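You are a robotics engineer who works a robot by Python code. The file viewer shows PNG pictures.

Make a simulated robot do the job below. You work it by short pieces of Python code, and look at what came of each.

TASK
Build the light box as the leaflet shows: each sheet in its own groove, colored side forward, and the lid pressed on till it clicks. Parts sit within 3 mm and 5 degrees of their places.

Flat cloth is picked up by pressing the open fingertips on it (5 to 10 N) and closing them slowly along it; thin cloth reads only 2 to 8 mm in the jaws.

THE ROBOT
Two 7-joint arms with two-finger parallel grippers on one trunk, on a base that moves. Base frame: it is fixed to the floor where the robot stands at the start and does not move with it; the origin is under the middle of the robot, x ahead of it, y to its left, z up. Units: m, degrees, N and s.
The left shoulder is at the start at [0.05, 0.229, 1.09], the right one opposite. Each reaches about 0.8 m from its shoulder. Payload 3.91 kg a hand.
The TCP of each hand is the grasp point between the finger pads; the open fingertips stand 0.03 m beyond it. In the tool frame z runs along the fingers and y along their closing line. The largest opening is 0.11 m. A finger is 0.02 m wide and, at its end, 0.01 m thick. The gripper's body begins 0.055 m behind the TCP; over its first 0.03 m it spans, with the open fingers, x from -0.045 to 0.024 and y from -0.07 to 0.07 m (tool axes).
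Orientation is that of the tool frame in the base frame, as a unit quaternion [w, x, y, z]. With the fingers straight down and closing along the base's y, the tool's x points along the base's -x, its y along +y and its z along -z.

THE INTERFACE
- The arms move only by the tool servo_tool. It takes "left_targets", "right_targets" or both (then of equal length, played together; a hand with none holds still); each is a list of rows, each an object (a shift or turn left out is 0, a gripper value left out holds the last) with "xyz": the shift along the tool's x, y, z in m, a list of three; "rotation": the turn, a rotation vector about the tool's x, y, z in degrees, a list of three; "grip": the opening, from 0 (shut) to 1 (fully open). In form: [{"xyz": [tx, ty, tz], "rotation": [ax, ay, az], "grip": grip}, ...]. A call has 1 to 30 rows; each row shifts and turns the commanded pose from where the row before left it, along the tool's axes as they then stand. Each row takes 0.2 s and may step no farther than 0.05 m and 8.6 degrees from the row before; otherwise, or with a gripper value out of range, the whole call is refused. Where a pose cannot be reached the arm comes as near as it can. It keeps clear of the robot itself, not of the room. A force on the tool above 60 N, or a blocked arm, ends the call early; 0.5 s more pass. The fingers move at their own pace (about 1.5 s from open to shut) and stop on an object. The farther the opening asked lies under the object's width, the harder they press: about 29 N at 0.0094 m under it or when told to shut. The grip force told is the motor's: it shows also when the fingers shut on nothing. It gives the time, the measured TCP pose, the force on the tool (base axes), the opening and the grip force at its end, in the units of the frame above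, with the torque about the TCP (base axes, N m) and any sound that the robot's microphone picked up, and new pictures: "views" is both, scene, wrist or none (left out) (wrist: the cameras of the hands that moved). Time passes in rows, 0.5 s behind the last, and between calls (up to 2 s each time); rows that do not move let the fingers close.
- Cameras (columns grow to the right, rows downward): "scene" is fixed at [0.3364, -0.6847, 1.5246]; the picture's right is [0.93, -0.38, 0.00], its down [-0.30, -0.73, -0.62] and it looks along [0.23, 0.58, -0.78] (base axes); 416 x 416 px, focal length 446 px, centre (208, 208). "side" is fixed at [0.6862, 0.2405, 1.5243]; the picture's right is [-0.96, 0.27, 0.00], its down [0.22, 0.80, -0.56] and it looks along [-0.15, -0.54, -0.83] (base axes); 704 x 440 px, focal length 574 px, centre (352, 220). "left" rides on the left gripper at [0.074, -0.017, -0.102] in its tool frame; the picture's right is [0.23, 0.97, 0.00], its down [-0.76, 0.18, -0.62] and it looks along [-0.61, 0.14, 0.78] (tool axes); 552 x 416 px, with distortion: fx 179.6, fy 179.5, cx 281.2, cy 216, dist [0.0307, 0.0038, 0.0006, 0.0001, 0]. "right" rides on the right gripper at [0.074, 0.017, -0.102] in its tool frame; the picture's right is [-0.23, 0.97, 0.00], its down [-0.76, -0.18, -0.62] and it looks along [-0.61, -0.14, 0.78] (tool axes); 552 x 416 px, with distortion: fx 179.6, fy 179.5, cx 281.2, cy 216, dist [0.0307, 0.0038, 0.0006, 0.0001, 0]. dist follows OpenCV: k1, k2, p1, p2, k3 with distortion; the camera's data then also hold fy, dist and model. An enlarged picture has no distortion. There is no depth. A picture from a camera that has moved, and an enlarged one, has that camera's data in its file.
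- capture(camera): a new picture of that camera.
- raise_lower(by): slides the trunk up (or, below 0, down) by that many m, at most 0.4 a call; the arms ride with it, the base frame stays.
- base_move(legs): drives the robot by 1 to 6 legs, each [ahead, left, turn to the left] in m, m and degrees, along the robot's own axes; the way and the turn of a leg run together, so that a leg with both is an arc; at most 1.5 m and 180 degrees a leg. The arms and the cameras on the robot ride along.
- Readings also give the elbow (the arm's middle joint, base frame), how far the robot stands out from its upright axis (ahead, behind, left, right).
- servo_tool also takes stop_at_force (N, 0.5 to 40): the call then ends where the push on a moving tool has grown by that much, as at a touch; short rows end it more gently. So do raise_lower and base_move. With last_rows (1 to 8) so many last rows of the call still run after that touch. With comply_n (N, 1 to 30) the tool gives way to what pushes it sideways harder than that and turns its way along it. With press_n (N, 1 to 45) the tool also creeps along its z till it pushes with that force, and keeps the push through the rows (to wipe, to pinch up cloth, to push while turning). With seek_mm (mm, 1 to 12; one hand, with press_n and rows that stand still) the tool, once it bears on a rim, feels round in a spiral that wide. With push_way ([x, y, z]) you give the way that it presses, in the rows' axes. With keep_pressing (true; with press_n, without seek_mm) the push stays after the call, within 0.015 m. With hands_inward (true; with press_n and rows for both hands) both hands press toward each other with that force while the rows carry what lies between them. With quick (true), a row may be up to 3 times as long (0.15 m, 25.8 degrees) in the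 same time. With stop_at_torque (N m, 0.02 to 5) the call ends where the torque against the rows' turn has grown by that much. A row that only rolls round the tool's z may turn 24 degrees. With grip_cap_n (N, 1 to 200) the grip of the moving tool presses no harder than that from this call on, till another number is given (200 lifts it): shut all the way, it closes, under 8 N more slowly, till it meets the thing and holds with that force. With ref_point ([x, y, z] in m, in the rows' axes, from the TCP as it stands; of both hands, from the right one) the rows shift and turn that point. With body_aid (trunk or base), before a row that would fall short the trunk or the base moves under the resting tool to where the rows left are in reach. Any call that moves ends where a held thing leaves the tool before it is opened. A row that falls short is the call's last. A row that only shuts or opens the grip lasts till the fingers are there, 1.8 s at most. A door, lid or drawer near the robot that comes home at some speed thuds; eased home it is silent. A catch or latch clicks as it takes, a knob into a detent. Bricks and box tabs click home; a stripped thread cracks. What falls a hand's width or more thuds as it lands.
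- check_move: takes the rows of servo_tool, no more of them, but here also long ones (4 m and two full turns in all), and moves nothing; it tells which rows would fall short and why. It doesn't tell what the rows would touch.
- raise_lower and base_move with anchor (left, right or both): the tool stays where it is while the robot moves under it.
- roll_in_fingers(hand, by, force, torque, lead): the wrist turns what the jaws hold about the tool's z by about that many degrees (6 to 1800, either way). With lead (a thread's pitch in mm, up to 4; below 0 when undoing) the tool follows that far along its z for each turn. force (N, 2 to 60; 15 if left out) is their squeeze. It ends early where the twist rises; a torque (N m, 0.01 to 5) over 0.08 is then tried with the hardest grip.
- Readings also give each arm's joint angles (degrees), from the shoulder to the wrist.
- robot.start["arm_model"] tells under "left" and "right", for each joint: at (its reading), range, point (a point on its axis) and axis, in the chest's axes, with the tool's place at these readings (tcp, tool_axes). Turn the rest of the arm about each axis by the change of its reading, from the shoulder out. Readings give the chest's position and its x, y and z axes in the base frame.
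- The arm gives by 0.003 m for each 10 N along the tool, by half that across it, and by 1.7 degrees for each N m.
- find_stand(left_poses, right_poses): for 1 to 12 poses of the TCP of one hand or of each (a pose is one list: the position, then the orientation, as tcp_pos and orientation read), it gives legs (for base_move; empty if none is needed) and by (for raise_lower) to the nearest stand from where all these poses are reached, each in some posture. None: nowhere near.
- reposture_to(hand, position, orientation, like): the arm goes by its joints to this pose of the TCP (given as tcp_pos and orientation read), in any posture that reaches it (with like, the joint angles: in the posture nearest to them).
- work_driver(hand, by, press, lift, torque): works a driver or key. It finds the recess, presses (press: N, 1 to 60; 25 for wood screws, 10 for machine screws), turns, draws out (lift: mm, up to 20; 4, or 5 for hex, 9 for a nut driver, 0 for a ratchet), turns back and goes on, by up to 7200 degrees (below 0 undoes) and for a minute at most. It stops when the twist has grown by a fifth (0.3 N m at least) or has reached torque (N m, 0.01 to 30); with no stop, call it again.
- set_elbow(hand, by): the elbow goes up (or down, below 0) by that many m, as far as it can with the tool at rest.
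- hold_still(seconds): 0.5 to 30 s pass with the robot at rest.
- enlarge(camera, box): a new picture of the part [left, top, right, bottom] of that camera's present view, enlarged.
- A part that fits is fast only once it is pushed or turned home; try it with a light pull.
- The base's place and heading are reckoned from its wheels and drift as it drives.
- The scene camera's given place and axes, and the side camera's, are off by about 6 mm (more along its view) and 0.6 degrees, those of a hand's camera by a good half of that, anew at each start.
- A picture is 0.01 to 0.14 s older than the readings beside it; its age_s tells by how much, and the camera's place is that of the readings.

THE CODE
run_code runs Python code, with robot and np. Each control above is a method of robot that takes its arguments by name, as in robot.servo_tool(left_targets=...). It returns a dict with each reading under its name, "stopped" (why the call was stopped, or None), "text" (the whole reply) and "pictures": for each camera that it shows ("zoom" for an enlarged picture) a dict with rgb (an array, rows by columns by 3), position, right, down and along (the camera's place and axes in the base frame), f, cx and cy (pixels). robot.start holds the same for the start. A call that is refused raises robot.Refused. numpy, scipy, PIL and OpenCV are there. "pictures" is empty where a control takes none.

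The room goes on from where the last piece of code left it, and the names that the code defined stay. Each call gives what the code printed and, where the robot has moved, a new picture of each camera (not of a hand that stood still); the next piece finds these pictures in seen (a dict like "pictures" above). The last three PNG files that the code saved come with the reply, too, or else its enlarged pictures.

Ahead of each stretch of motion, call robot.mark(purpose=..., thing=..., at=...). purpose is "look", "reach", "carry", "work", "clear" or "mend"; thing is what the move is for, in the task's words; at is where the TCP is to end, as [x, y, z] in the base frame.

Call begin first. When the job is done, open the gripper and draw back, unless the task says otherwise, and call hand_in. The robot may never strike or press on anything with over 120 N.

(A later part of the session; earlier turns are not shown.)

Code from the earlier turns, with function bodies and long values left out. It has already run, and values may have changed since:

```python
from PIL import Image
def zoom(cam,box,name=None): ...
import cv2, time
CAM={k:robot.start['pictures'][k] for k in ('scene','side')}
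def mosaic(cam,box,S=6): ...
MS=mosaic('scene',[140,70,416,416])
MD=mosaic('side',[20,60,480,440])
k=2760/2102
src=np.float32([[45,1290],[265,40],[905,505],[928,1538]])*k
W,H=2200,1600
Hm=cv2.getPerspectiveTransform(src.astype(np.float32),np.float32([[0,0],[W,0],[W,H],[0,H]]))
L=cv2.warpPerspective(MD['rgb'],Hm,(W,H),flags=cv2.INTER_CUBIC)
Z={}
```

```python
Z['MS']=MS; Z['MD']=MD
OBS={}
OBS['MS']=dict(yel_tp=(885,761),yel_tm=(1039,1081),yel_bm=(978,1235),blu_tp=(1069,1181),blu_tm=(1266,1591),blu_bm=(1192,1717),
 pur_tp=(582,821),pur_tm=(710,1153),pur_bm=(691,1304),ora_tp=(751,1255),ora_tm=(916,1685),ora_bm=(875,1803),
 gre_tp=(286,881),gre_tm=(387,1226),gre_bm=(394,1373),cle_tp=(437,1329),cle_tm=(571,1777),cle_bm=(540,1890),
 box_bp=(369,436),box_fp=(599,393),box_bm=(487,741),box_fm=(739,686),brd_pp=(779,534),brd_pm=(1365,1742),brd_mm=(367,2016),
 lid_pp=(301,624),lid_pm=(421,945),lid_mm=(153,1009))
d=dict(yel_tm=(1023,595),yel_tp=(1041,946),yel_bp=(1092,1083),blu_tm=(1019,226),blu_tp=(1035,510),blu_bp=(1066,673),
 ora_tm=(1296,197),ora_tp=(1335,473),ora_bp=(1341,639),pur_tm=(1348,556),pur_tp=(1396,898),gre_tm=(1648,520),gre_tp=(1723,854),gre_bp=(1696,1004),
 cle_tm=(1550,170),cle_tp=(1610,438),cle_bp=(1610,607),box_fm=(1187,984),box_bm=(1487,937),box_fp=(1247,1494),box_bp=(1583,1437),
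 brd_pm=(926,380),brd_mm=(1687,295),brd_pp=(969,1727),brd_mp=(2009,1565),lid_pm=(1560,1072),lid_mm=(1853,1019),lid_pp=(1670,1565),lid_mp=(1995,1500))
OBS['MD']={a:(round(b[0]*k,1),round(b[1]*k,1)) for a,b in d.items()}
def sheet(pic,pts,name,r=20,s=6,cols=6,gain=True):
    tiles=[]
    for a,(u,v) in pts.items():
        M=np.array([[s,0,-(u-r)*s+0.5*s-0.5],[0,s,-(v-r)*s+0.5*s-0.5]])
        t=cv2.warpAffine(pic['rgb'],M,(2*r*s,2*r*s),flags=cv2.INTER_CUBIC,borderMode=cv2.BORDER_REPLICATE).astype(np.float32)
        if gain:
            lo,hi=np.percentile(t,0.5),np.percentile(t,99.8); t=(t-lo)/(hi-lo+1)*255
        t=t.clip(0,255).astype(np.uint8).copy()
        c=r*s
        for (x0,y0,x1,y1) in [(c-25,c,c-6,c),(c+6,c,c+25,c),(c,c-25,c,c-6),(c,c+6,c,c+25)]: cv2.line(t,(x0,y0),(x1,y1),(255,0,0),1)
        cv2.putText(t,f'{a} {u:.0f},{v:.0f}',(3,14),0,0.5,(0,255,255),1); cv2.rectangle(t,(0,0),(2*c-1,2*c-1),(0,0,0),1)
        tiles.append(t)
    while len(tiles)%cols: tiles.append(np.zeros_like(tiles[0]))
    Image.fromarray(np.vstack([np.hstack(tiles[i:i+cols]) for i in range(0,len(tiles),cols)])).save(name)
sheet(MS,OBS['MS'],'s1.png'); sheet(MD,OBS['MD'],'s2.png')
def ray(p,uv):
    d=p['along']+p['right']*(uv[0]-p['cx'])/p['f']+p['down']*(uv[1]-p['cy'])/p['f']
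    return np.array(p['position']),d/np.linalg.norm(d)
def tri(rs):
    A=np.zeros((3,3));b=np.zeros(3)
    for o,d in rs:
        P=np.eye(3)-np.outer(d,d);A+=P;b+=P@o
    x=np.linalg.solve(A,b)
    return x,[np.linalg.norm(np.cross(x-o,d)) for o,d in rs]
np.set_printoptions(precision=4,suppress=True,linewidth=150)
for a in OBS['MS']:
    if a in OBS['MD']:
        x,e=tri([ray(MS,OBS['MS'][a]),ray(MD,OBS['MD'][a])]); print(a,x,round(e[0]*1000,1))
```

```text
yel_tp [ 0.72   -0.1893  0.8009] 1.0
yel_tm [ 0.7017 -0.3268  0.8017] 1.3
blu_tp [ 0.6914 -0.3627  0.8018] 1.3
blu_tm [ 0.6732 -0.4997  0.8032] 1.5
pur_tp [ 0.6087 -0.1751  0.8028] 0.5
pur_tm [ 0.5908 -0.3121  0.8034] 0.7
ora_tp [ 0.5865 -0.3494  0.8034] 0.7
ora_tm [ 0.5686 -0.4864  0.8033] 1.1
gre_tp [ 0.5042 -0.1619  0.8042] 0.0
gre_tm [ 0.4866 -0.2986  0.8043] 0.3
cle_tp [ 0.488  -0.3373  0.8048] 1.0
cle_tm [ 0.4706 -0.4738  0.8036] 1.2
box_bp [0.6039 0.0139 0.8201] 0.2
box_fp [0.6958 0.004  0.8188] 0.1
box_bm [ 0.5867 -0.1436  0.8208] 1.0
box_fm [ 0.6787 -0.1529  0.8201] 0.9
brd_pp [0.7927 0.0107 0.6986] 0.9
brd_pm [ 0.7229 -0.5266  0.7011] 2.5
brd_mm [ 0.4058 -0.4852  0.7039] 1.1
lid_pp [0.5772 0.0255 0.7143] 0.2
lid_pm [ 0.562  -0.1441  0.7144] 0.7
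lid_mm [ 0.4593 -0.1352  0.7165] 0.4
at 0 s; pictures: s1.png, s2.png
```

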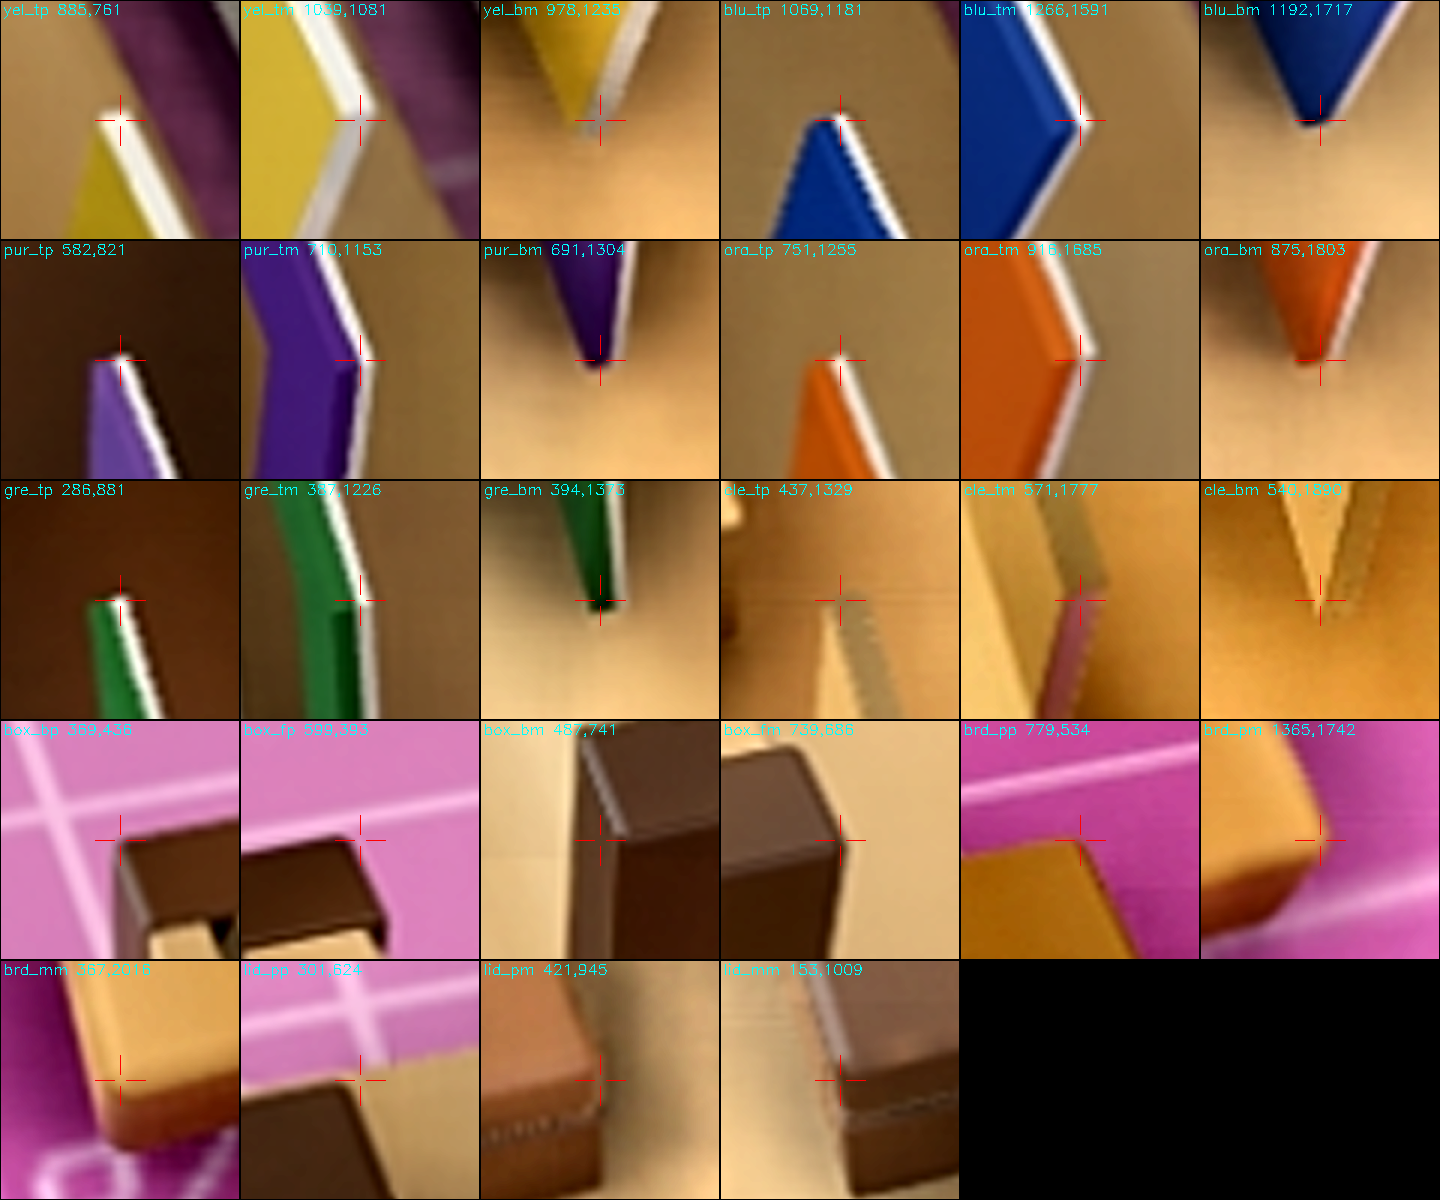

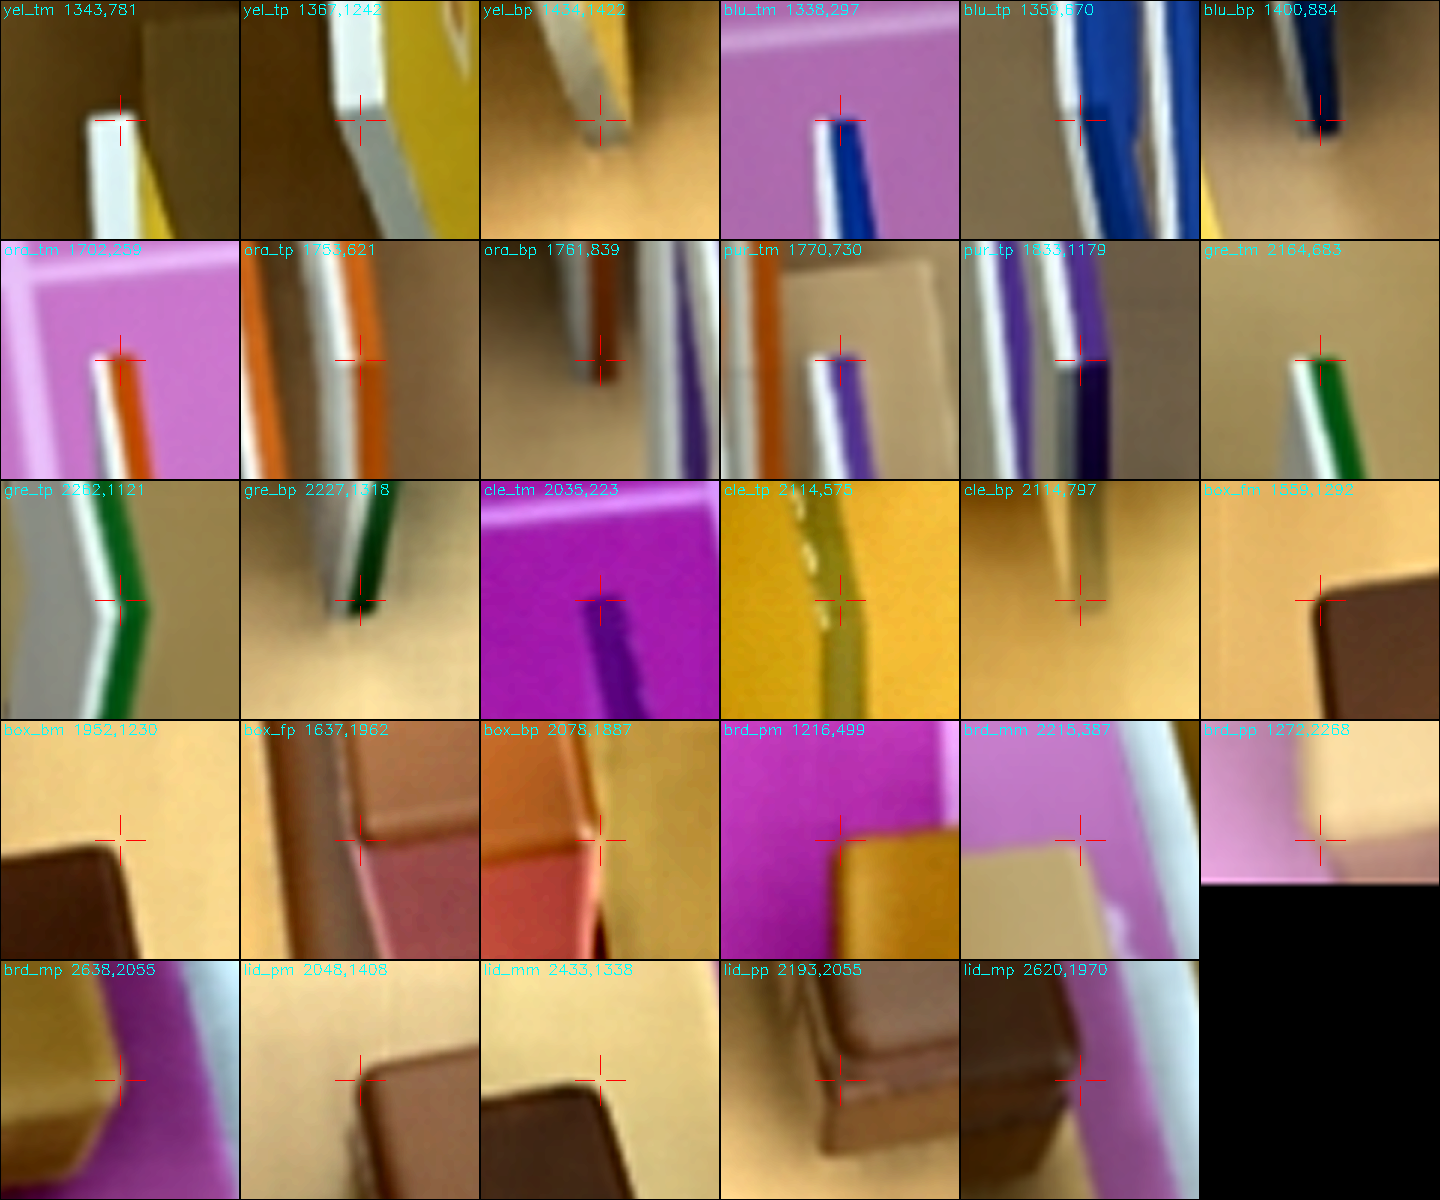

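```python
offS=dict(yel_tp=(-3,-5),yel_tm=(-2,-5),yel_bm=(-5,12),blu_tp=(-10,-4),blu_tm=(-5,5),blu_bm=(-3,6),pur_tp=(-9,-2),pur_tm=(-5,3),pur_bm=(4,6),ora_tp=(-12,-3),ora_tm=(-3,-3),ora_bm=(-2,4),gre_tp=(-12,-1),gre_tm=(-8,8),gre_bm=(9,10),cle_tp=(7,0),cle_tm=(8,-12),cle_bm=(15,15),box_bp=(-5,-3),box_fp=(-12,-6),box_bm=(20,2),box_fm=(8,2),brd_pp=(0,-3),brd_pm=(10,-3),brd_mm=(0,18),lid_pp=(-12,3),lid_pm=(-2,3),lid_mm=(3,-2))
offD=dict(yel_tm=(-8,-3),yel_tp=(0,-12),yel_bp=(8,24),blu_tm=(-6,0),blu_tp=(0,-13),blu_bp=(-2,16),ora_tm=(-7,-4),ora_tp=(0,3),ora_bp=(-3,22),pur_tm=(-8,-4),pur_tp=(3,4),gre_tm=(-4,-3),gre_tp=(4,8),gre_bp=(-5,15),cle_tm=(1,-3),cle_tp=(3,25),cle_bp=(6,15),box_fm=(-8,-7),box_bm=(-7,3),box_fp=(0,6),box_bp=(-3,3),brd_pm=(-6,0),brd_mm=(0,2),brd_pp=(-10,3),brd_mp=(5,15),lid_pm=(0,-9),lid_mm=(0,2),lid_pp=(0,-15),lid_mp=(2,-15))
for n,o in (('MS',offS),('MD',offD)):
    OBS[n]={a:(OBS[n][a][0]+o[a][0]/6,OBS[n][a][1]+o[a][1]/6) for a in o}
def crop(pic,box,s,gamma=1.0):
    x0,y0,x1,y1=box
    M=np.array([[s,0,-x0*s+0.5*s-0.5],[0,s,-y0*s+0.5*s-0.5]])
    t=cv2.warpAffine(pic['rgb'],M,(int((x1-x0)*s),int((y1-y0)*s)),flags=cv2.INTER_CUBIC)
    if gamma!=1: t=(255*(t/255.)**gamma).astype(np.uint8)
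    d=dict(pic); d.update(rgb=t,f=pic['f']*s,cx=(pic['cx']-x0)*s,cy=(pic['cy']-y0)*s); return d
def save(p,n): Image.fromarray(p['rgb'] if isinstance(p,dict) else p).save(n)
Z['BS']=crop(MS,[330,370,780,970],2.5,0.75); Z['BD']=crop(MD,[1530,1200,2150,2180],1.8,0.7)
save(Z['BS'],'a.png');save(Z['BD'],'b.png')
```

```text
at 0 s; pictures: a.png, b.png
```

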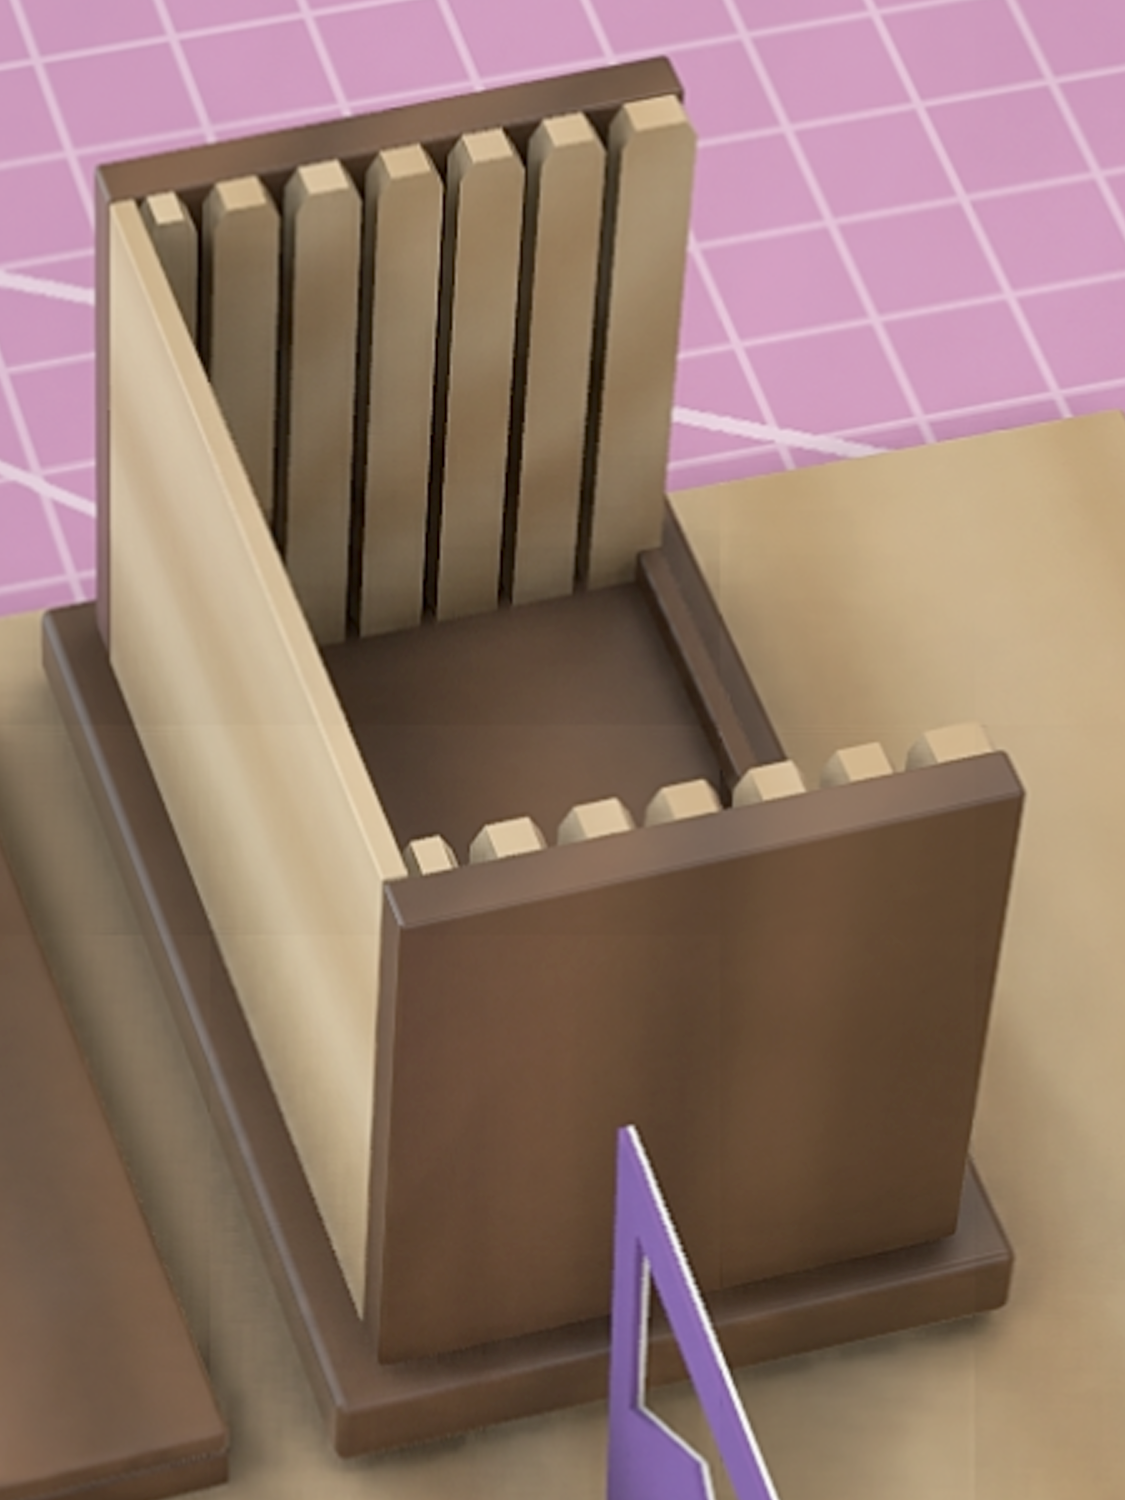

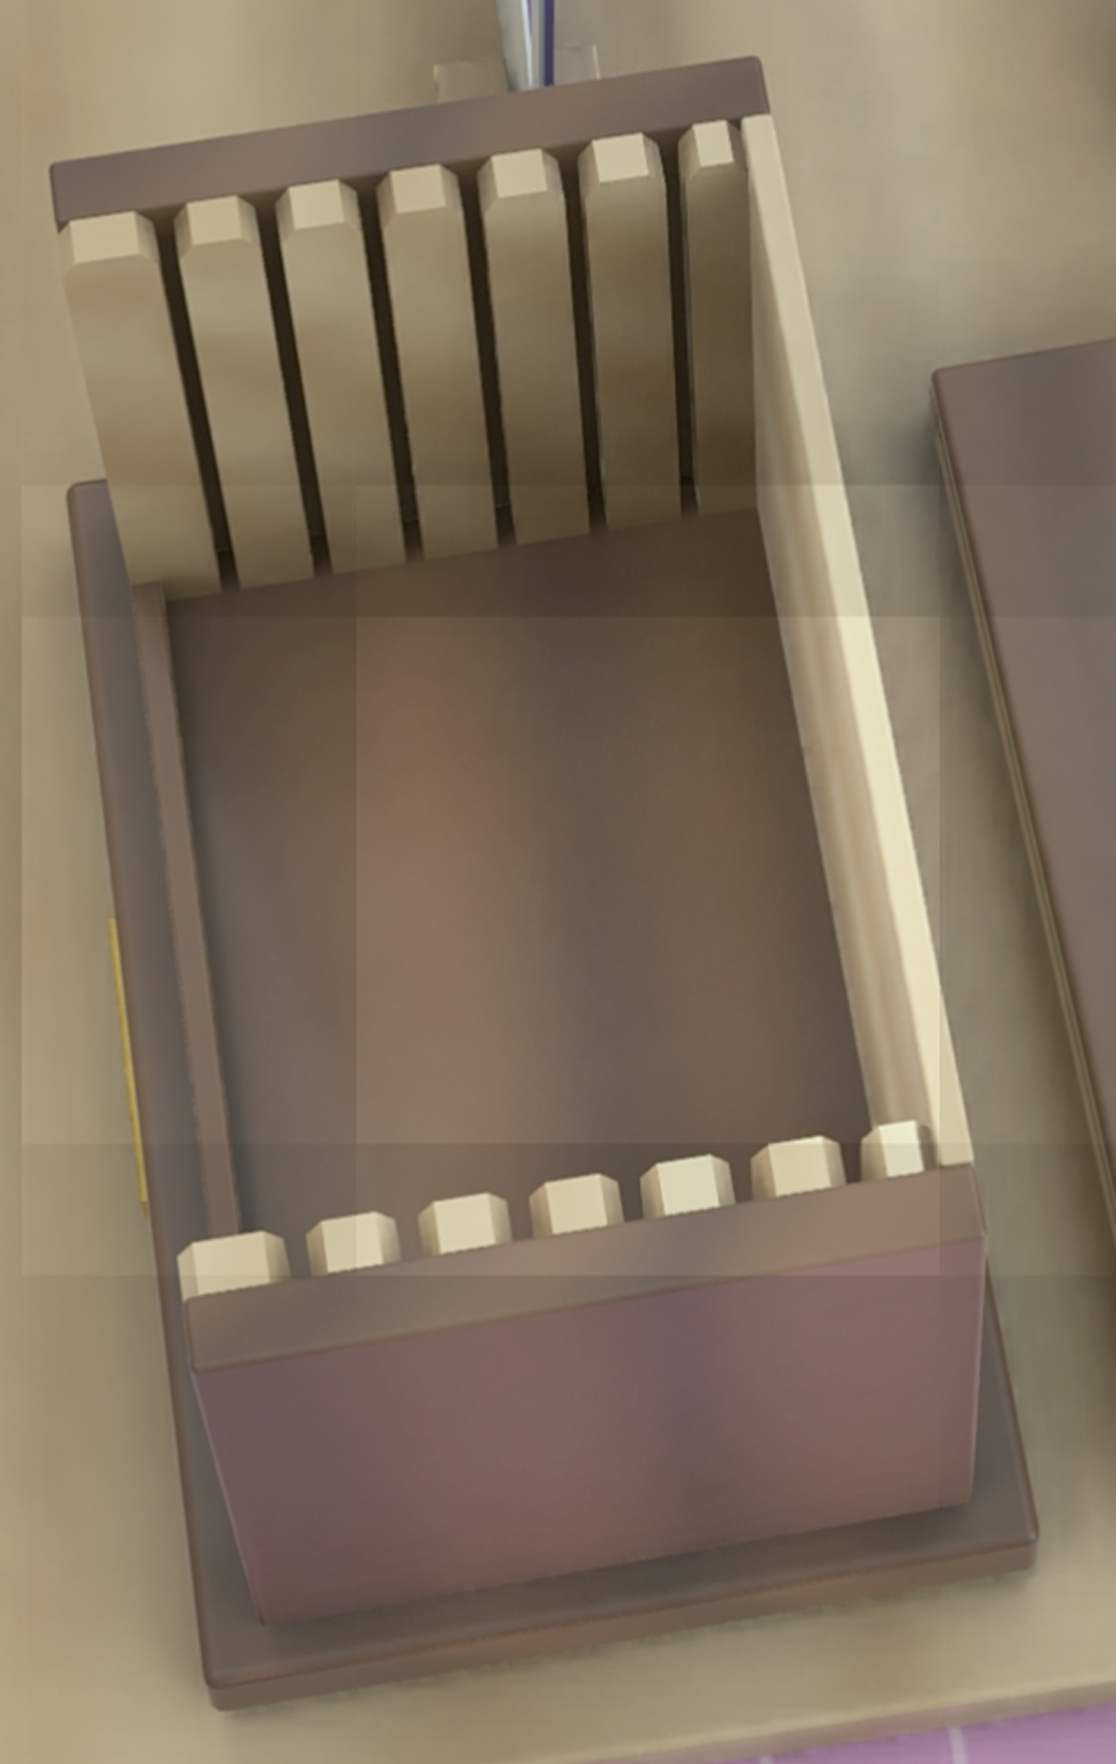

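```python
from scipy.spatial.transform import Rotation as Rot
from scipy.optimize import least_squares
o={}
for i,(a,b) in enumerate([((157,224),(183,220)),((224,211),(266,203)),((307,195),(349,188)),((388,179),(430,171)),((470,163),(511,155)),((551,147),(592,140)),((632,131),(684,121))]): o[f'rib_{i}ap']=a;o[f'rib_{i}bp']=b
for i,(a,b) in enumerate([((411,840),(440,835)),((483,824),(529,816)),((572,806),(618,797)),((660,787),(705,779)),((747,768),(792,760)),((834,750),(878,742)),((921,731),(977,720))]): o[f'rib_{i}am']=a;o[f'rib_{i}bm']=b
o.update(flo_5p=(582,593),flo_4p=(505,608),flo_3p=(429,623),flo_2p=(353,639),bak_op=(110,204),bak_ip=(134,200),bas_bp=(43,611),bas_bm=(338,1412),bas_fm=(1015,1255),win_bp=(107,199),win_fp=(684,88),win_bm=(383,883),win_fm=(1004,750),wbo_bm=(379,1366),wbo_fm=(957,1234))
OBS['BS']=o
o={}
for i,(b,a) in zip(range(6,-1,-1),[((77,261),(143,252)),((192,244),(244,236)),((293,229),(345,221)),((395,213),(447,205)),((496,197),(548,189)),((598,181),(650,173)),((700,166),(733,161))]): o[f'rib_{i}am']=a;o[f'rib_{i}bm']=b
for i,(b,a) in zip(range(6,-1,-1),[((191,1241),(268,1230)),((321,1220),(380,1211)),((434,1201),(493,1192)),((546,1182),(605,1173)),((657,1163),(716,1154)),((768,1145),(826,1136)),((878,1126),(915,1121))]): o[f'rib_{i}ap']=a;o[f'rib_{i}bp']=b
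o.update(flo_5m=(230,590),flo_4m=(322,575),flo_3m=(414,560),flo_2m=(506,546),flo_1m=(597,531),flo_0m=(689,517),bak_im=(742,118),bak_om=(771,114),bas_fm=(67,483),bas_fp=(207,1688),bas_bp=(1041,1538),win_fm=(56,222),win_bm=(771,112),win_fp=(184,1299),win_bp=(973,1163),wbo_fp=(262,1627),wbo_bp=(972,1503))
OBS['BD']=o
OBS['L0a']=dict(gre_bp=(132,86),gre_tp=(68,114),pur_bp=(123,223),pur_tp=(67,273),lid_mm=(164,19),lid_pm=(155,174),lid_pp=(370,240),lid_mp=(408,104),brd_mp=(431,110),box_bm=(103,267),box_bp=(337,335),bas_bm=(150,194),bas_bp=(358,259))
OBS['L0b']=dict(gre_tm=(115,73),gre_tp=(377,168),gre_bp=(436,144),pur_tm=(161,247),pur_tp=(376,313),pur_bp=(427,268),ora_tp=(95,228),ora_bp=(205,195),blu_tp=(138,356),blu_bp=(226,306),yel_tm=(194,377))
OBS['R0a']=dict(gre_tm=(332,197),gre_bm=(325,133),pur_tm=(339,327),pur_tp=(537,314),pur_bm=(332,252),ora_tm=(100,343),ora_tp=(287,331),ora_bp=(288,255),blu_bp=(298,346),brd_mm=(42,76),cle_tp=(273,209))
OBS['R0b']=dict(pur_tp=(136,366),lid_mm=(157,96),lid_mp=(440,58),lid_pp=(385,208),brd_mp=(453,46),box_bp=(457,327),bas_bp=(365,232))
# screws on the finger holders: name scr_<sign x><sign y>
OBS['S0r']=dict(scr_pm=(203,206),scr_mm=(256,190)); OBS['S0l']=dict(scr_pm=(192,153),scr_mm=(230,145))
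OBS['D0r']=dict(scr_mp=(396,180),scr_pp=(442,172)); OBS['D0l']=dict(scr_mp=(424,237),scr_pp=(487,221))
def qR(q): return Rot.from_quat([q[1],q[2],q[3],q[0]]).as_matrix()
def pose(r,h='right'): return np.array(r[h+'_tcp_pos']),qR(r[h+'_orientation']),r[h+'_gripper_width']
PR0,PL0=pose(robot.start),pose(robot.start,'left')
META=dict(MS=('scene',None,1.0),MD=('side',None,1.0),BS=('scene',None,2.5),BD=('side',None,2.0),L0a=('left',PL0,1),L0b=('left',PL0,1),R0a=('right',PR0,1),R0b=('right',PR0,1),S0r=('scene',PR0,3),S0l=('scene',PL0,3),D0r=('side',PR0,3),D0l=('side',PL0,3))
def Rz(a): return Rot.from_euler('z',a,degrees=True).as_matrix()
SH=['yel','blu','pur','ora','gre','cle']
P0=dict(zb=0.702,bx=0.641,by=-0.07,ba=-6.2,bw=0.079,bd=0.046,bh=0.118,wi=0.070,ri=0.064,rh=0.116,g0=-0.033,gp=0.013,mo=0.003,r0=-0.04,r6=0.044,fl=0.014,bkh=0.118,bki=-0.042,basx=0.055,basy=0.085,
 sw=0.069,sh=0.1,lx=0.518,ly=-0.055,la=-5,lw=0.085,ld=0.052,lh=0.014,dx=0.6,dy=-0.237,da=-7.4,dw=0.27,dd=0.16,sa=0.007,sb=0.015,sc=-0.035)
for s,(x,y) in zip(SH,[(0.711,-0.258),(0.682,-0.431),(0.6,-0.244),(0.578,-0.418),(0.495,-0.23),(0.479,-0.405)]): P0.update({s+'x':x,s+'y':y,s+'a':-7.4,s+'l':0.})
for c in ('scene','side','left','right'):
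    for i in range(6): P0[f'{c}{i}']=0.
sg=dict(p=1,m=-1,f=1,b=-1)
def mpt(P,n,tp=None):
    a,b=n.split('_')
    B=lambda x,y,z: np.array([P['bx'],P['by'],P['zb']])+rz(P['ba'],x,y,z)
    if a in SH:
        t=b[0]=='t'
        return np.array([P[a+'x'],P[a+'y'],P['zb']])+rz(P[a+'a'],0 if t else -P[a+'l'],sg[b[1]]*P['sw'],P['sh'] if t else 0)
    if a=='box': return B(sg[b[0]]*P['bd'],sg[b[1]]*P['bw'],P['bh'])
    if a=='wbo': return B(sg[b[0]]*P['bd'],sg[b[1]]*P['bw'],P['fl'])
    if a=='win': return B(sg[b[0]]*P['bd'],sg[b[1]]*P['wi'],P['bh'])
    if a=='bas': return B(sg[b[0]]*P['basx'],sg[b[1]]*P['basy'],P['fl'])
    if a=='bak': return B(-P['bd'] if b[0]=='o' else P['bki'],sg[b[1]]*P['wi'],P['bkh'])
    if a=='flo': return B(P['g0']+int(b[0])*P['gp'],sg[b[1]]*P['ri'],P['fl'])
    if a=='rib':
        i=int(b[0])
        x=(P['r0'] if i==0 else P['g0']+(i-1)*P['gp']+P['mo']) if b[1]=='a' else (P['r6'] if i==6 else P['g0']+i*P['gp']-P['mo'])
        return B(x,sg[b[2]]*P['ri'],P['rh'])
    if a=='lid': return np.array([P['lx'],P['ly'],P['zb']])+rz(P['la'],sg[b[0]]*P['ld'],sg[b[1]]*P['lw'],P['lh'])
    if a=='brd': return np.array([P['dx'],P['dy'],P['zb']])+rz(P['da'],sg[b[0]]*P['dd'],sg[b[1]]*P['dw'],0)
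    if a=='scr': return tp[0]+tp[1]@np.array([sg[b[0]]*P['sa'],sg[b[1]]*(tp[2]/2+P['sb']),P['sc']])
import math
def rz(a,x,y,z):
    c,s=math.cos(math.radians(a)),math.sin(math.radians(a)); return np.array([c*x-s*y,s*x+c*y,z])
def camfix(P,p,c):
    R=np.array([p['right'],p['down'],p['along']]).T
    u,_,vt=np.linalg.svd(R);R=u@vt
    e=np.array([P[f'{c}{i}'] for i in range(6)])
    return np.array(p['position'])+R@e[:3],R@Rot.from_rotvec(e[3:]).as_matrix()
def proj(p,C,X):
    q=(np.asarray(X)-C[0])@C[1]; return np.stack([p['cx']+p['f']*q[...,0]/q[...,2],p['cy']+p['f']*q[...,1]/q[...,2]],-1)
def resid(P,verbose=False):
    r=[]
    for n,ob in OBS.items():
        c,tp,s=META[n];C=camfix(P,Z[n],c)
        e=proj(Z[n],C,np.array([mpt(P,a,tp) for a in ob]))-np.array(list(ob.values()))
        if verbose: print(n,'rms',np.sqrt((e**2).mean()).round(2),[(a,x.round(1)) for a,x in zip(ob,e) if np.abs(x).max()>2.2*s])
        r+=list(e.ravel()/s)
    for c in ('scene','side','left','right'):
        k_=1 if c in('scene','side') else 0.55
        r+=[P[f'{c}{i}']/(k_*[0.004,0.004,0.007,0.007,0.007,0.007][i]) for i in range(6)]
    return np.array(r)
def fit(P,res,keys=None):
    keys=keys or list(P)
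    f=lambda x: res({**P,**dict(zip(keys,x))})
    s=least_squares(f,[P[a] for a in keys],loss='soft_l1',f_scale=2,x_scale='jac')
    sd=np.sqrt(np.diag(np.linalg.pinv(s.jac.T@s.jac)))
    return {**P,**dict(zip(keys,s.x))},dict(zip(keys,sd))
P,SD=fit(P0,resid); resid(P,True)
print(', '.join(f'{a}={P[a]:.4f}±{SD[a]:.4f}' for a in P))
```

```text
MS rms 0.62 []
MD rms 0.57 []
BS rms 1.37 []
BD rms 1.08 []
L0a rms 1.69 [('lid_mp', array([0.5, 4.5])), ('box_bp', array([ 2.8, -1.6])), ('bas_bp', array([0.7, 3.7]))]
L0b rms 0.55 []
R0a rms 0.98 [('brd_mm', array([-1.7,  2.7]))]
R0b rms 2.38 [('lid_mm', array([3.4, 1.1])), ('lid_pp', array([-3.8,  0.1])), ('bas_bp', array([5.8, 2.8]))]
S0r rms 0.42 []
S0l rms 0.77 []
D0r rms 1.17 []
D0l rms 0.65 []
zb=0.7062±0.0023, bx=0.6424±0.0005, by=-0.0704±0.0006, ba=-5.9880±0.0742, bw=0.0786±0.0002, bd=0.0457±0.0001, bh=0.1179±0.0004, wi=0.0701±0.0002, ri=0.0639±0.0002, rh=0.1179±0.0004, g0=-0.0325±0.0001, gp=0.0130±0.0000, mo=0.0031±0.0000, r0=-0.0399±0.0002, r6=0.0439±0.0002, fl=0.0161±0.0003, bkh=0.1175±0.0005, bki=-0.0420±0.0003, basx=0.0536±0.0002, basy=0.0844±0.0003, sw=0.0688±0.0002, sh=0.1002±0.0004, lx=0.5200±0.0004, ly=-0.0561±0.0005, la=-5.0077±0.0963, lw=0.0843±0.0002, ld=0.0512±0.0002, lh=0.0130±0.0004, dx=0.5998±0.0005, dy=-0.2378±0.0005, da=-7.4288±0.0732, dw=0.2692±0.0006, dd=0.1593±0.0004, sa=0.0055±0.0002, sb=0.0163±0.0008, sc=-0.0503±0.0021, yelx=0.7109±0.0007, yely=-0.2575±0.0006, yela=-7.4653±0.1250, yell=0.0027±0.0003, blux=0.6821±0.0008, bluy=-0.4300±0.0008, blua=-7.4634±0.1260, blul=-0.0035±0.0003, purx=0.6007±0.0005, pury=-0.2430±0.0005, pura=-7.5490±0.1328, purl=-0.0040±0.0004, orax=0.5782±0.0006, oray=-0.4164±0.0007, oraa=-7.4265±0.1217, oral=-0.0036±0.0003, grex=0.4969±0.0004, grey=-0.2296±0.0004, grea=-7.4514±0.1162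, grel=-0.0034±0.0002, clex=0.4807±0.0005, cley=-0.4037±0.0007, clea=-7.4142±0.1235, clel=0.0032±0.0003, scene0=-0.0038±0.0009, scene1=-0.0017±0.0014, scene2=0.0005±0.0021, scene3=0.0010±0.0009, scene4=0.0062±0.0011, scene5=-0.0035±0.0011, side0=-0.0027±0.0007, side1=0.0015±0.0013, side2=0.0058±0.0021, side3=0.0028±0.0008, side4=0.0026±0.0009, side5=0.0036±0.0011, left0=-0.0025±0.0010, left1=-0.0004±0.0014, left2=0.0011±0.0017, left3=-0.0046±0.0024, left4=0.0043±0.0020, left5=0.0026±0.0017, right0=-0.0015±0.0011, right1=0.0007±0.0015, right2=-0.0020±0.0017, right3=0.0024±0.0024, right4=-0.0056±0.0022, right5=-0.0039±0.0015
at 0 s; pictures: none, as the robot has not moved
```

```python
def onz(p,uv,z):
    o,d=ray(p,uv); return o+d*(z-o[2])/d[2]
print('wall foot',onz(CAM['scene'],(152,80),0),'table left end',onz(CAM['scene'],(220,72),0.69),'lamp',onz(CAM['scene'],(290,85),0.71))
print('toe',onz(CAM['scene'],(62,405),0.02),onz(CAM['side'],(540,375),0.02),'table foot',onz(CAM['scene'],(151,247),0.02),'cabinet',onz(CAM['side'],(560,62),0.03))
for z in (0.3,0.4,0.5): print('knee',z,onz(CAM['scene'],(82,345),z),onz(CAM['scene'],(62,255),z))
def Rtool(h):  # h: heading of tool x in degrees, fingers down
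    x=rz(h,1,0,0); z=np.array([0,0,-1.]); return np.array([x,np.cross(z,x),z]).T
def Rq(R):
    q=Rot.from_matrix(R).as_quat(); return [q[3],q[0],q[1],q[2]]
ps=[]
for i,s in enumerate(SH):
    h=82.55 if i%2==0 else -97.45
    ps.append([P[s+'x'],P[s+'y'],0.826]+Rq(Rtool(h)))
    g=np.array([P['bx'],P['by'],0])+rz(P['ba'],P['g0']+i*P['gp'],0,0.97 if i%2 else 0.855)
    ps.append(list(g)+Rq(Rtool(h+180)))
r=robot.find_stand(right_poses=[[float(v) for v in p] for p in ps]); print(r['text'])
```

```text
wall foot [0.8447 1.4072 0.    ] table left end [0.8258 0.4196 0.69  ] lamp [0.982  0.2545 0.71  ]
toe [ 0.0515 -0.1484  0.02  ] [ 0.0636 -0.1162  0.02  ] table foot [0.4966 0.3198 0.02  ] cabinet [-0.5558 -1.2153  0.03  ]
knee 0.3 [ 0.1868 -0.1091  0.3   ] [0.1907 0.2117 0.3   ]
knee 0.4 [ 0.199  -0.1561  0.4   ] [0.2026 0.1385 0.4   ]
knee 0.5 [ 0.2112 -0.2031  0.5   ] [0.2145 0.0653 0.5   ]
legs: [[0.15, 0.0, 0.0], [0.0, 0.0, 15.0]]
by: 0.0
at 0 s; pictures: scene, side
```

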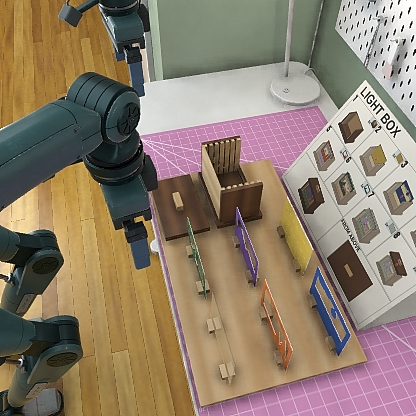

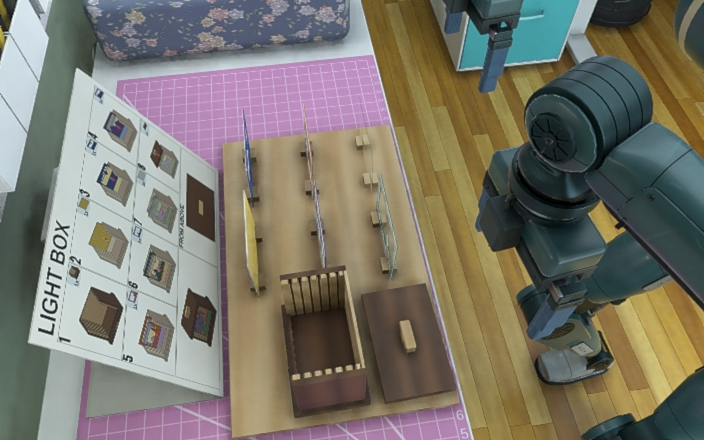

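```python
def rows_from(p0,R0,poses,grips=None):
    rows=[];p,R=np.array(p0),R0
    for i,(q,S) in enumerate(poses):
        row=dict(xyz=[float(v) for v in R.T@(np.array(q)-p)],rotation=[float(v) for v in Rot.from_matrix(R.T@S).as_rotvec(degrees=True)])
        if grips is not None and grips[i] is not None: row['grip']=float(grips[i])
        rows.append(row);p,R=np.array(q),S
    return rows
def groove(P,i,z): return np.array([P['bx'],P['by'],0])+rz(P['ba'],P['g0']+i*P['gp'],0,z)
for sh_ in (np.array([0.16,0,0]),):
  for i,s in enumerate(SH):
    h0,h1=(82.55,-96) if i%2==0 else (-97.45,84)
    a=np.array([P[s+'x'],P[s+'y'],0.826])-sh_; g=groove(P,i,0.97)-sh_
    ps=[(a+[0,0,0.1],Rtool(82.55))]
    if i%2: ps+=[(a+[0,0,0.1],Rtool(0)),(a+[0,0,0.1],Rtool(h0))]
    ps+=[(a,Rtool(h0)),(a+[0,0,0.144],Rtool(h0)),((a+[0,0,0.144]+g)/2,Rtool((h0+h1)/2)),(g,Rtool(h1)),(g-[0,0,0.115],Rtool(h1))]
    r=robot.check_move(right_targets=rows_from(PR0[0],PR0[1],ps)); print(s,r['text'])
for tgt,h in (([0.30,0.26,1.03],180),([0.30,0.26,1.03],215)):
    r=robot.check_move(left_targets=rows_from(PL0[0],PL0[1],[(tgt,Rtool(h))])); print(r['text'])
```

```text
yel right hand would fall short: row 2, 3, 5, 6 (row 2: joint 1, 2 at its end (1 is at the shoulder); short by 0.06 m and 0.0 degrees; the last pose is in reach with the trunk moved by 0.05 m; with body_aid the robot looks for a place from which the rows are in reach)
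blu right hand would fall short: row 7, 8 (row 7: joint 1, 2 at its end (1 is at the shoulder); short by 0.072 m and 35.0 degrees; the last pose is in reach with the trunk moved by 0.05 m; with body_aid the robot looks for a place from which the rows are in reach)
pur right hand would fall short: row 5, 6 (row 5: joint 1, 2 at its end (1 is at the shoulder); short by 0.063 m and 62.0 degrees; the last pose is in reach with the trunk moved by 0.05 m; with body_aid the robot looks for a place from which the rows are in reach)
ora right hand would fall short: row 7, 8 (row 7: joint 1, 2 at its end (1 is at the shoulder); short by 0.07 m and 35.0 degrees; the last pose is in reach with the trunk moved by 0.05 m; with body_aid the robot looks for a place from which the rows are in reach)
gre right hand would fall short: row 5, 6 (row 5: joint 1, 2 at its end (1 is at the shoulder); short by 0.073 m and 57.0 degrees; the last pose is in reach with the trunk moved by 0.05 m; with body_aid the robot looks for a place from which the rows are in reach)
cle right hand would fall short: row 7, 8 (row 7: joint 1, 2 at its end (1 is at the shoulder); short by 0.077 m and 36.0 degrees; another posture of the arm reaches the last pose; with body_aid the robot looks for a place from which the rows are in reach)
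every row is in reach
every row is in reach
at 0 s; pictures: scene, side
```

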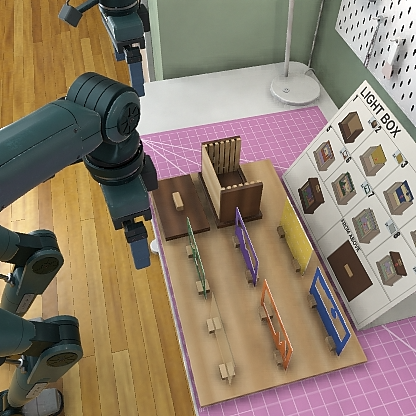

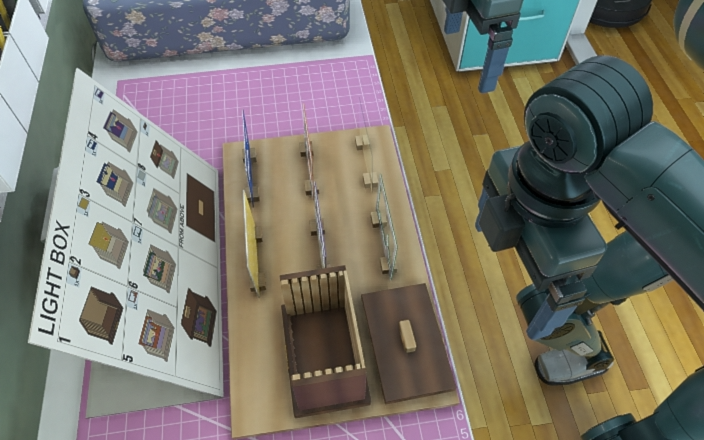

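```python
print('floral foot',onz(CAM['side'],(100,62),0.69),onz(CAM['side'],(350,42),0.69),'cart',onz(CAM['side'],(457,72),0.05),onz(CAM['side'],(590,62),0.0))
def virt(ps,b):
    Rb=Rz(b[2]); return [(Rb.T@(np.array(p)-[b[0],b[1],0]),Rb.T@R) for p,R in ps]
for b in ([0.10,-0.38,-15],[0.10,-0.45,-12]):
  print(b)
  for i,s in enumerate(SH):
    h0,h1=(262.55,444) if i%2==0 else (442.55,264)
    a=np.array([P[s+'x'],P[s+'y'],0.826]); g=groove(P,i,0.97)
    ps=[(a+[0,0,0.1],Rtool(262.55))]
    if i%2: ps+=[(a+[0,0,0.1],Rtool(350)),(a+[0,0,0.1],Rtool(h0))]
    ps+=[(a,Rtool(h0)),(a+[0,0,0.144],Rtool(h0)),((a+[0,0,0.144]+g)/2,Rtool((h0+h1)/2)),(g,Rtool(h1)),(g-[0,0,0.115],Rtool(h1))]
    r=robot.check_move(left_targets=rows_from(PL0[0],PL0[1],virt(ps,b))); print(s,r['text'][:200])
p=zoom('right',[0,60,300,286],'a.png'); Z['tmp']=p
```

```text
floral foot [ 0.9448 -0.8403  0.69  ] [ 0.4098 -0.7577  0.69  ] cart [-0.142  -1.2501  0.05  ] [-0.6942 -1.2126  0.    ]
[0.1, -0.38, -15]
yel every row is in reach
blu every row is in reach
pur every row is in reach
ora every row is in reach
gre every row is in reach
cle every row is in reach
[0.1, -0.45, -12]
yel every row is in reach
blu every row is in reach
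pur every row is in reach
ora every row is in reach
gre every row is in reach
cle every row is in reach
at 0 s; pictures: scene, side, a.png
```

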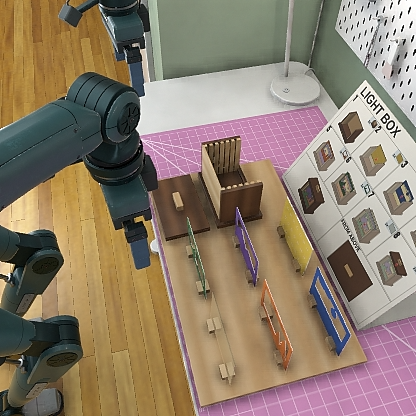

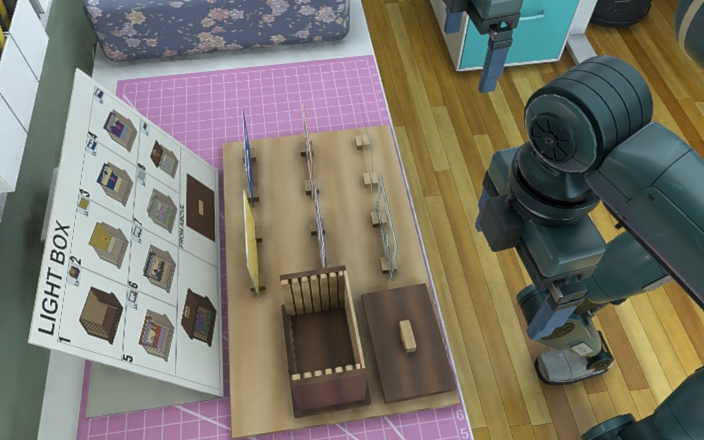

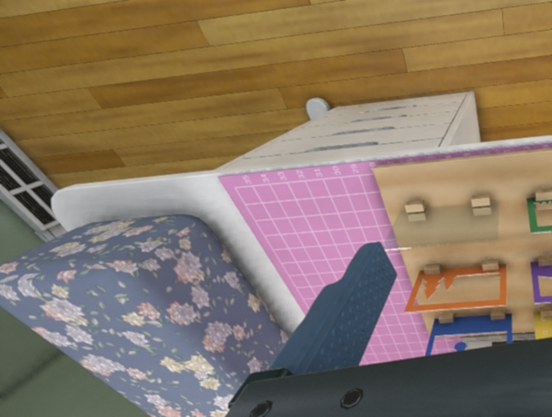

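```python
p=Z['tmp']
o,d=ray(p,(0,280)); print('floral top',o+d*(-0.77-o[1])/d[1])
print('drawers',onz(p,(473,92),0),onz(p,(330,108),0),'foot',onz(p,(316,98),0.02))
b=[0.085,-0.35,-22]
Rb=Rz(b[2])
for n,v in dict(rh=[0.374,-0.3,1.03],lh=[0.468,0.024,1.05],lk=[0.21,0.14,0.4],rk=[0.21,-0.15,0.4],ls=[0.05,0.229,1.09]).items(): print(n,Rb@v+[b[0],b[1],0])
for i,s in enumerate(SH):
    h0,h1=(262.55,444) if i%2==0 else (442.55,264)
    a=np.array([P[s+'x'],P[s+'y'],0.826]); g=groove(P,i,0.97)
    ps=[(a+[0,0,0.1],Rtool(262.55))]
    if i%2: ps+=[(a+[0,0,0.1],Rtool(350)),(a+[0,0,0.1],Rtool(h0))]
    ps+=[(a,Rtool(h0)),(a+[0,0,0.144],Rtool(h0)),((a+[0,0,0.144]+g)/2,Rtool((h0+h1)/2)),(g,Rtool(h1)),(g-[0,0,0.115],Rtool(h1))]
    if i==5: ps+=[([0.52,-0.056,0.88],Rtool(265)),([0.52,-0.056,0.75],Rtool(265))]
    r=robot.check_move(left_targets=rows_from(PL0[0],PL0[1],virt(ps,b))); print(s,r['text'][:200])
```

```text
floral top [ 0.3781 -0.77    0.8941]
drawers [ 0.446  -0.4057  0.    ] [ 0.3882 -0.8402  0.    ] foot [ 0.3535 -0.8562  0.02  ]
rh [ 0.3194 -0.7683  1.03  ]
lh [ 0.5279 -0.5031  1.05  ]
lk [ 0.3322 -0.2989  0.4   ]
rk [ 0.2235 -0.5677  0.4   ]
ls [ 0.2171 -0.1564  1.09  ]
yel every row is in reach
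blu every row is in reach
pur every row is in reach
ora every row is in reach
gre every row is in reach
cle left hand would fall short: row 4 (row 4: joint 3, 7 at its end (1 is at the shoulder); short by 0.014 m and 0.0 degrees; another posture of the arm reaches the last pose; with body_aid the robot look
at 0 s; pictures: scene, side
```

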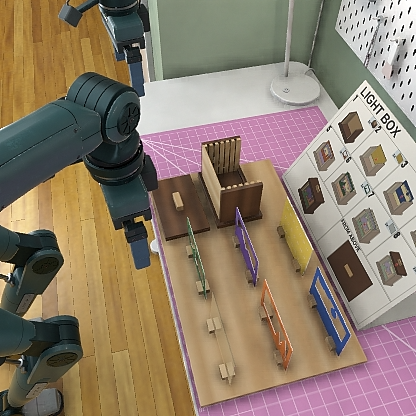

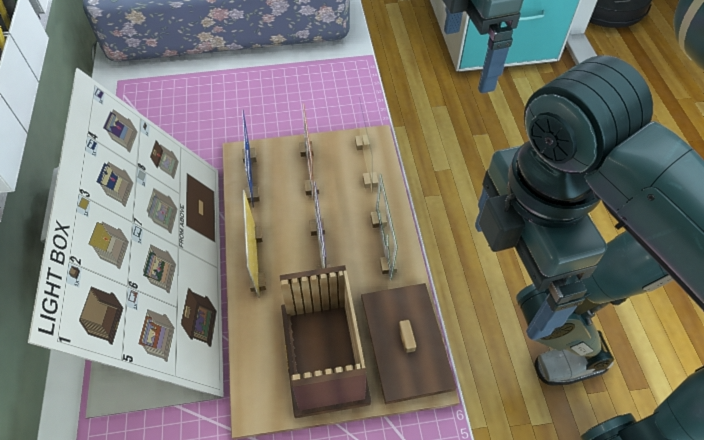

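```python
o,d=ray(p,(170,415)); ft=o+d*(-0.82-o[1])/d[1]; print('floral top',ft)
b=[0.09,-0.40,-16]
ok=True
for i,s in enumerate(SH):
    h0,h1=(262.55,444) if i%2==0 else (442.55,264)
    a=np.array([P[s+'x'],P[s+'y'],0.826]); g=groove(P,i,0.97)
    ps=[(a+[0,0,0.1],Rtool(262.55))]
    if i%2: ps+=[(a+[0,0,0.1],Rtool(350)),(a+[0,0,0.1],Rtool(h0))]
    ps+=[(a,Rtool(h0)),(a+[0,0,0.144],Rtool(h0)),((a+[0,0,0.144]+g)/2,Rtool((h0+h1)/2)),(g,Rtool(h1)),(g-[0,0,0.115],Rtool(h1))]
    if i==5: ps+=[([0.52,-0.056,0.88],Rtool(265)),([0.52,-0.056,0.75],Rtool(265))]
    r=robot.check_move(left_targets=rows_from(PL0[0],PL0[1],virt(ps,b))); print(s,r['text'][:200]); ok&=r['text'].startswith('every')
if ok and ft[2]<0.96:
    leg=rz(8,b[0],b[1],0)/0.9968
    robot.mark(purpose='reach',thing='yellow sheet',at=[float(v) for v in Rz(b[2])@PL0[0]+[b[0],b[1],0]])
    r=robot.base_move(legs=[[float(leg[0]),float(leg[1]),-16]]); print(r['text']); LAST=r
```

```text
floral top [ 0.6098 -0.82    0.8869]
yel every row is in reach
blu every row is in reach
pur every row is in reach
ora every row is in reach
gre every row is in reach
cle every row is in reach
time_s: 4.0
left_tcp_pos: [0.5454, -0.5151, 1.0573]
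left_orientation: [0.0, 0.141, 0.99, 0.001]
left_wrist_force: [-0.7, 0.4, 0.5]
left_ft_torque: [0.0, 0.0, -0.03]
left_gripper_width: 0.1098
left_gripper_force: 0.1
left_joint angles: [107.0, 14.8, -85.2, 80.7, -74.9, 101.5, -111.8]
left_elbow: [0.4946, -0.2262, 1.1797]
right_tcp_pos: [0.3649, -0.8016, 1.0353]
right_orientation: [0.0, 0.139, 0.99, -0.001]
right_wrist_force: [0.1, 0.2, -0.6]
right_ft_torque: [0.03, 0.0, -0.02]
right_gripper_width: 0.11
right_gripper_force: 0.0
right_joint angles: [-18.2, 127.9, 27.1, 115.7, -55.6, 78.7, -142.7]
right_elbow: [0.0817, -0.8915, 1.2729]
trunk travel left (down, up): [-0.31, 0.193]
robot x, y, heading: [0.0904, -0.4116, -16.2]
stands out: [0.513, 0.295, 0.351, 0.543]
chest position: [0.0892, -0.4085, 1.0897]
chest axes: [[0.9605, -0.2782, -0.0001], [0.2782, 0.9605, -0.0002], [0.0002, 0.0002, 1.0]]
at 4 s; pictures: scene, right, left, side
```

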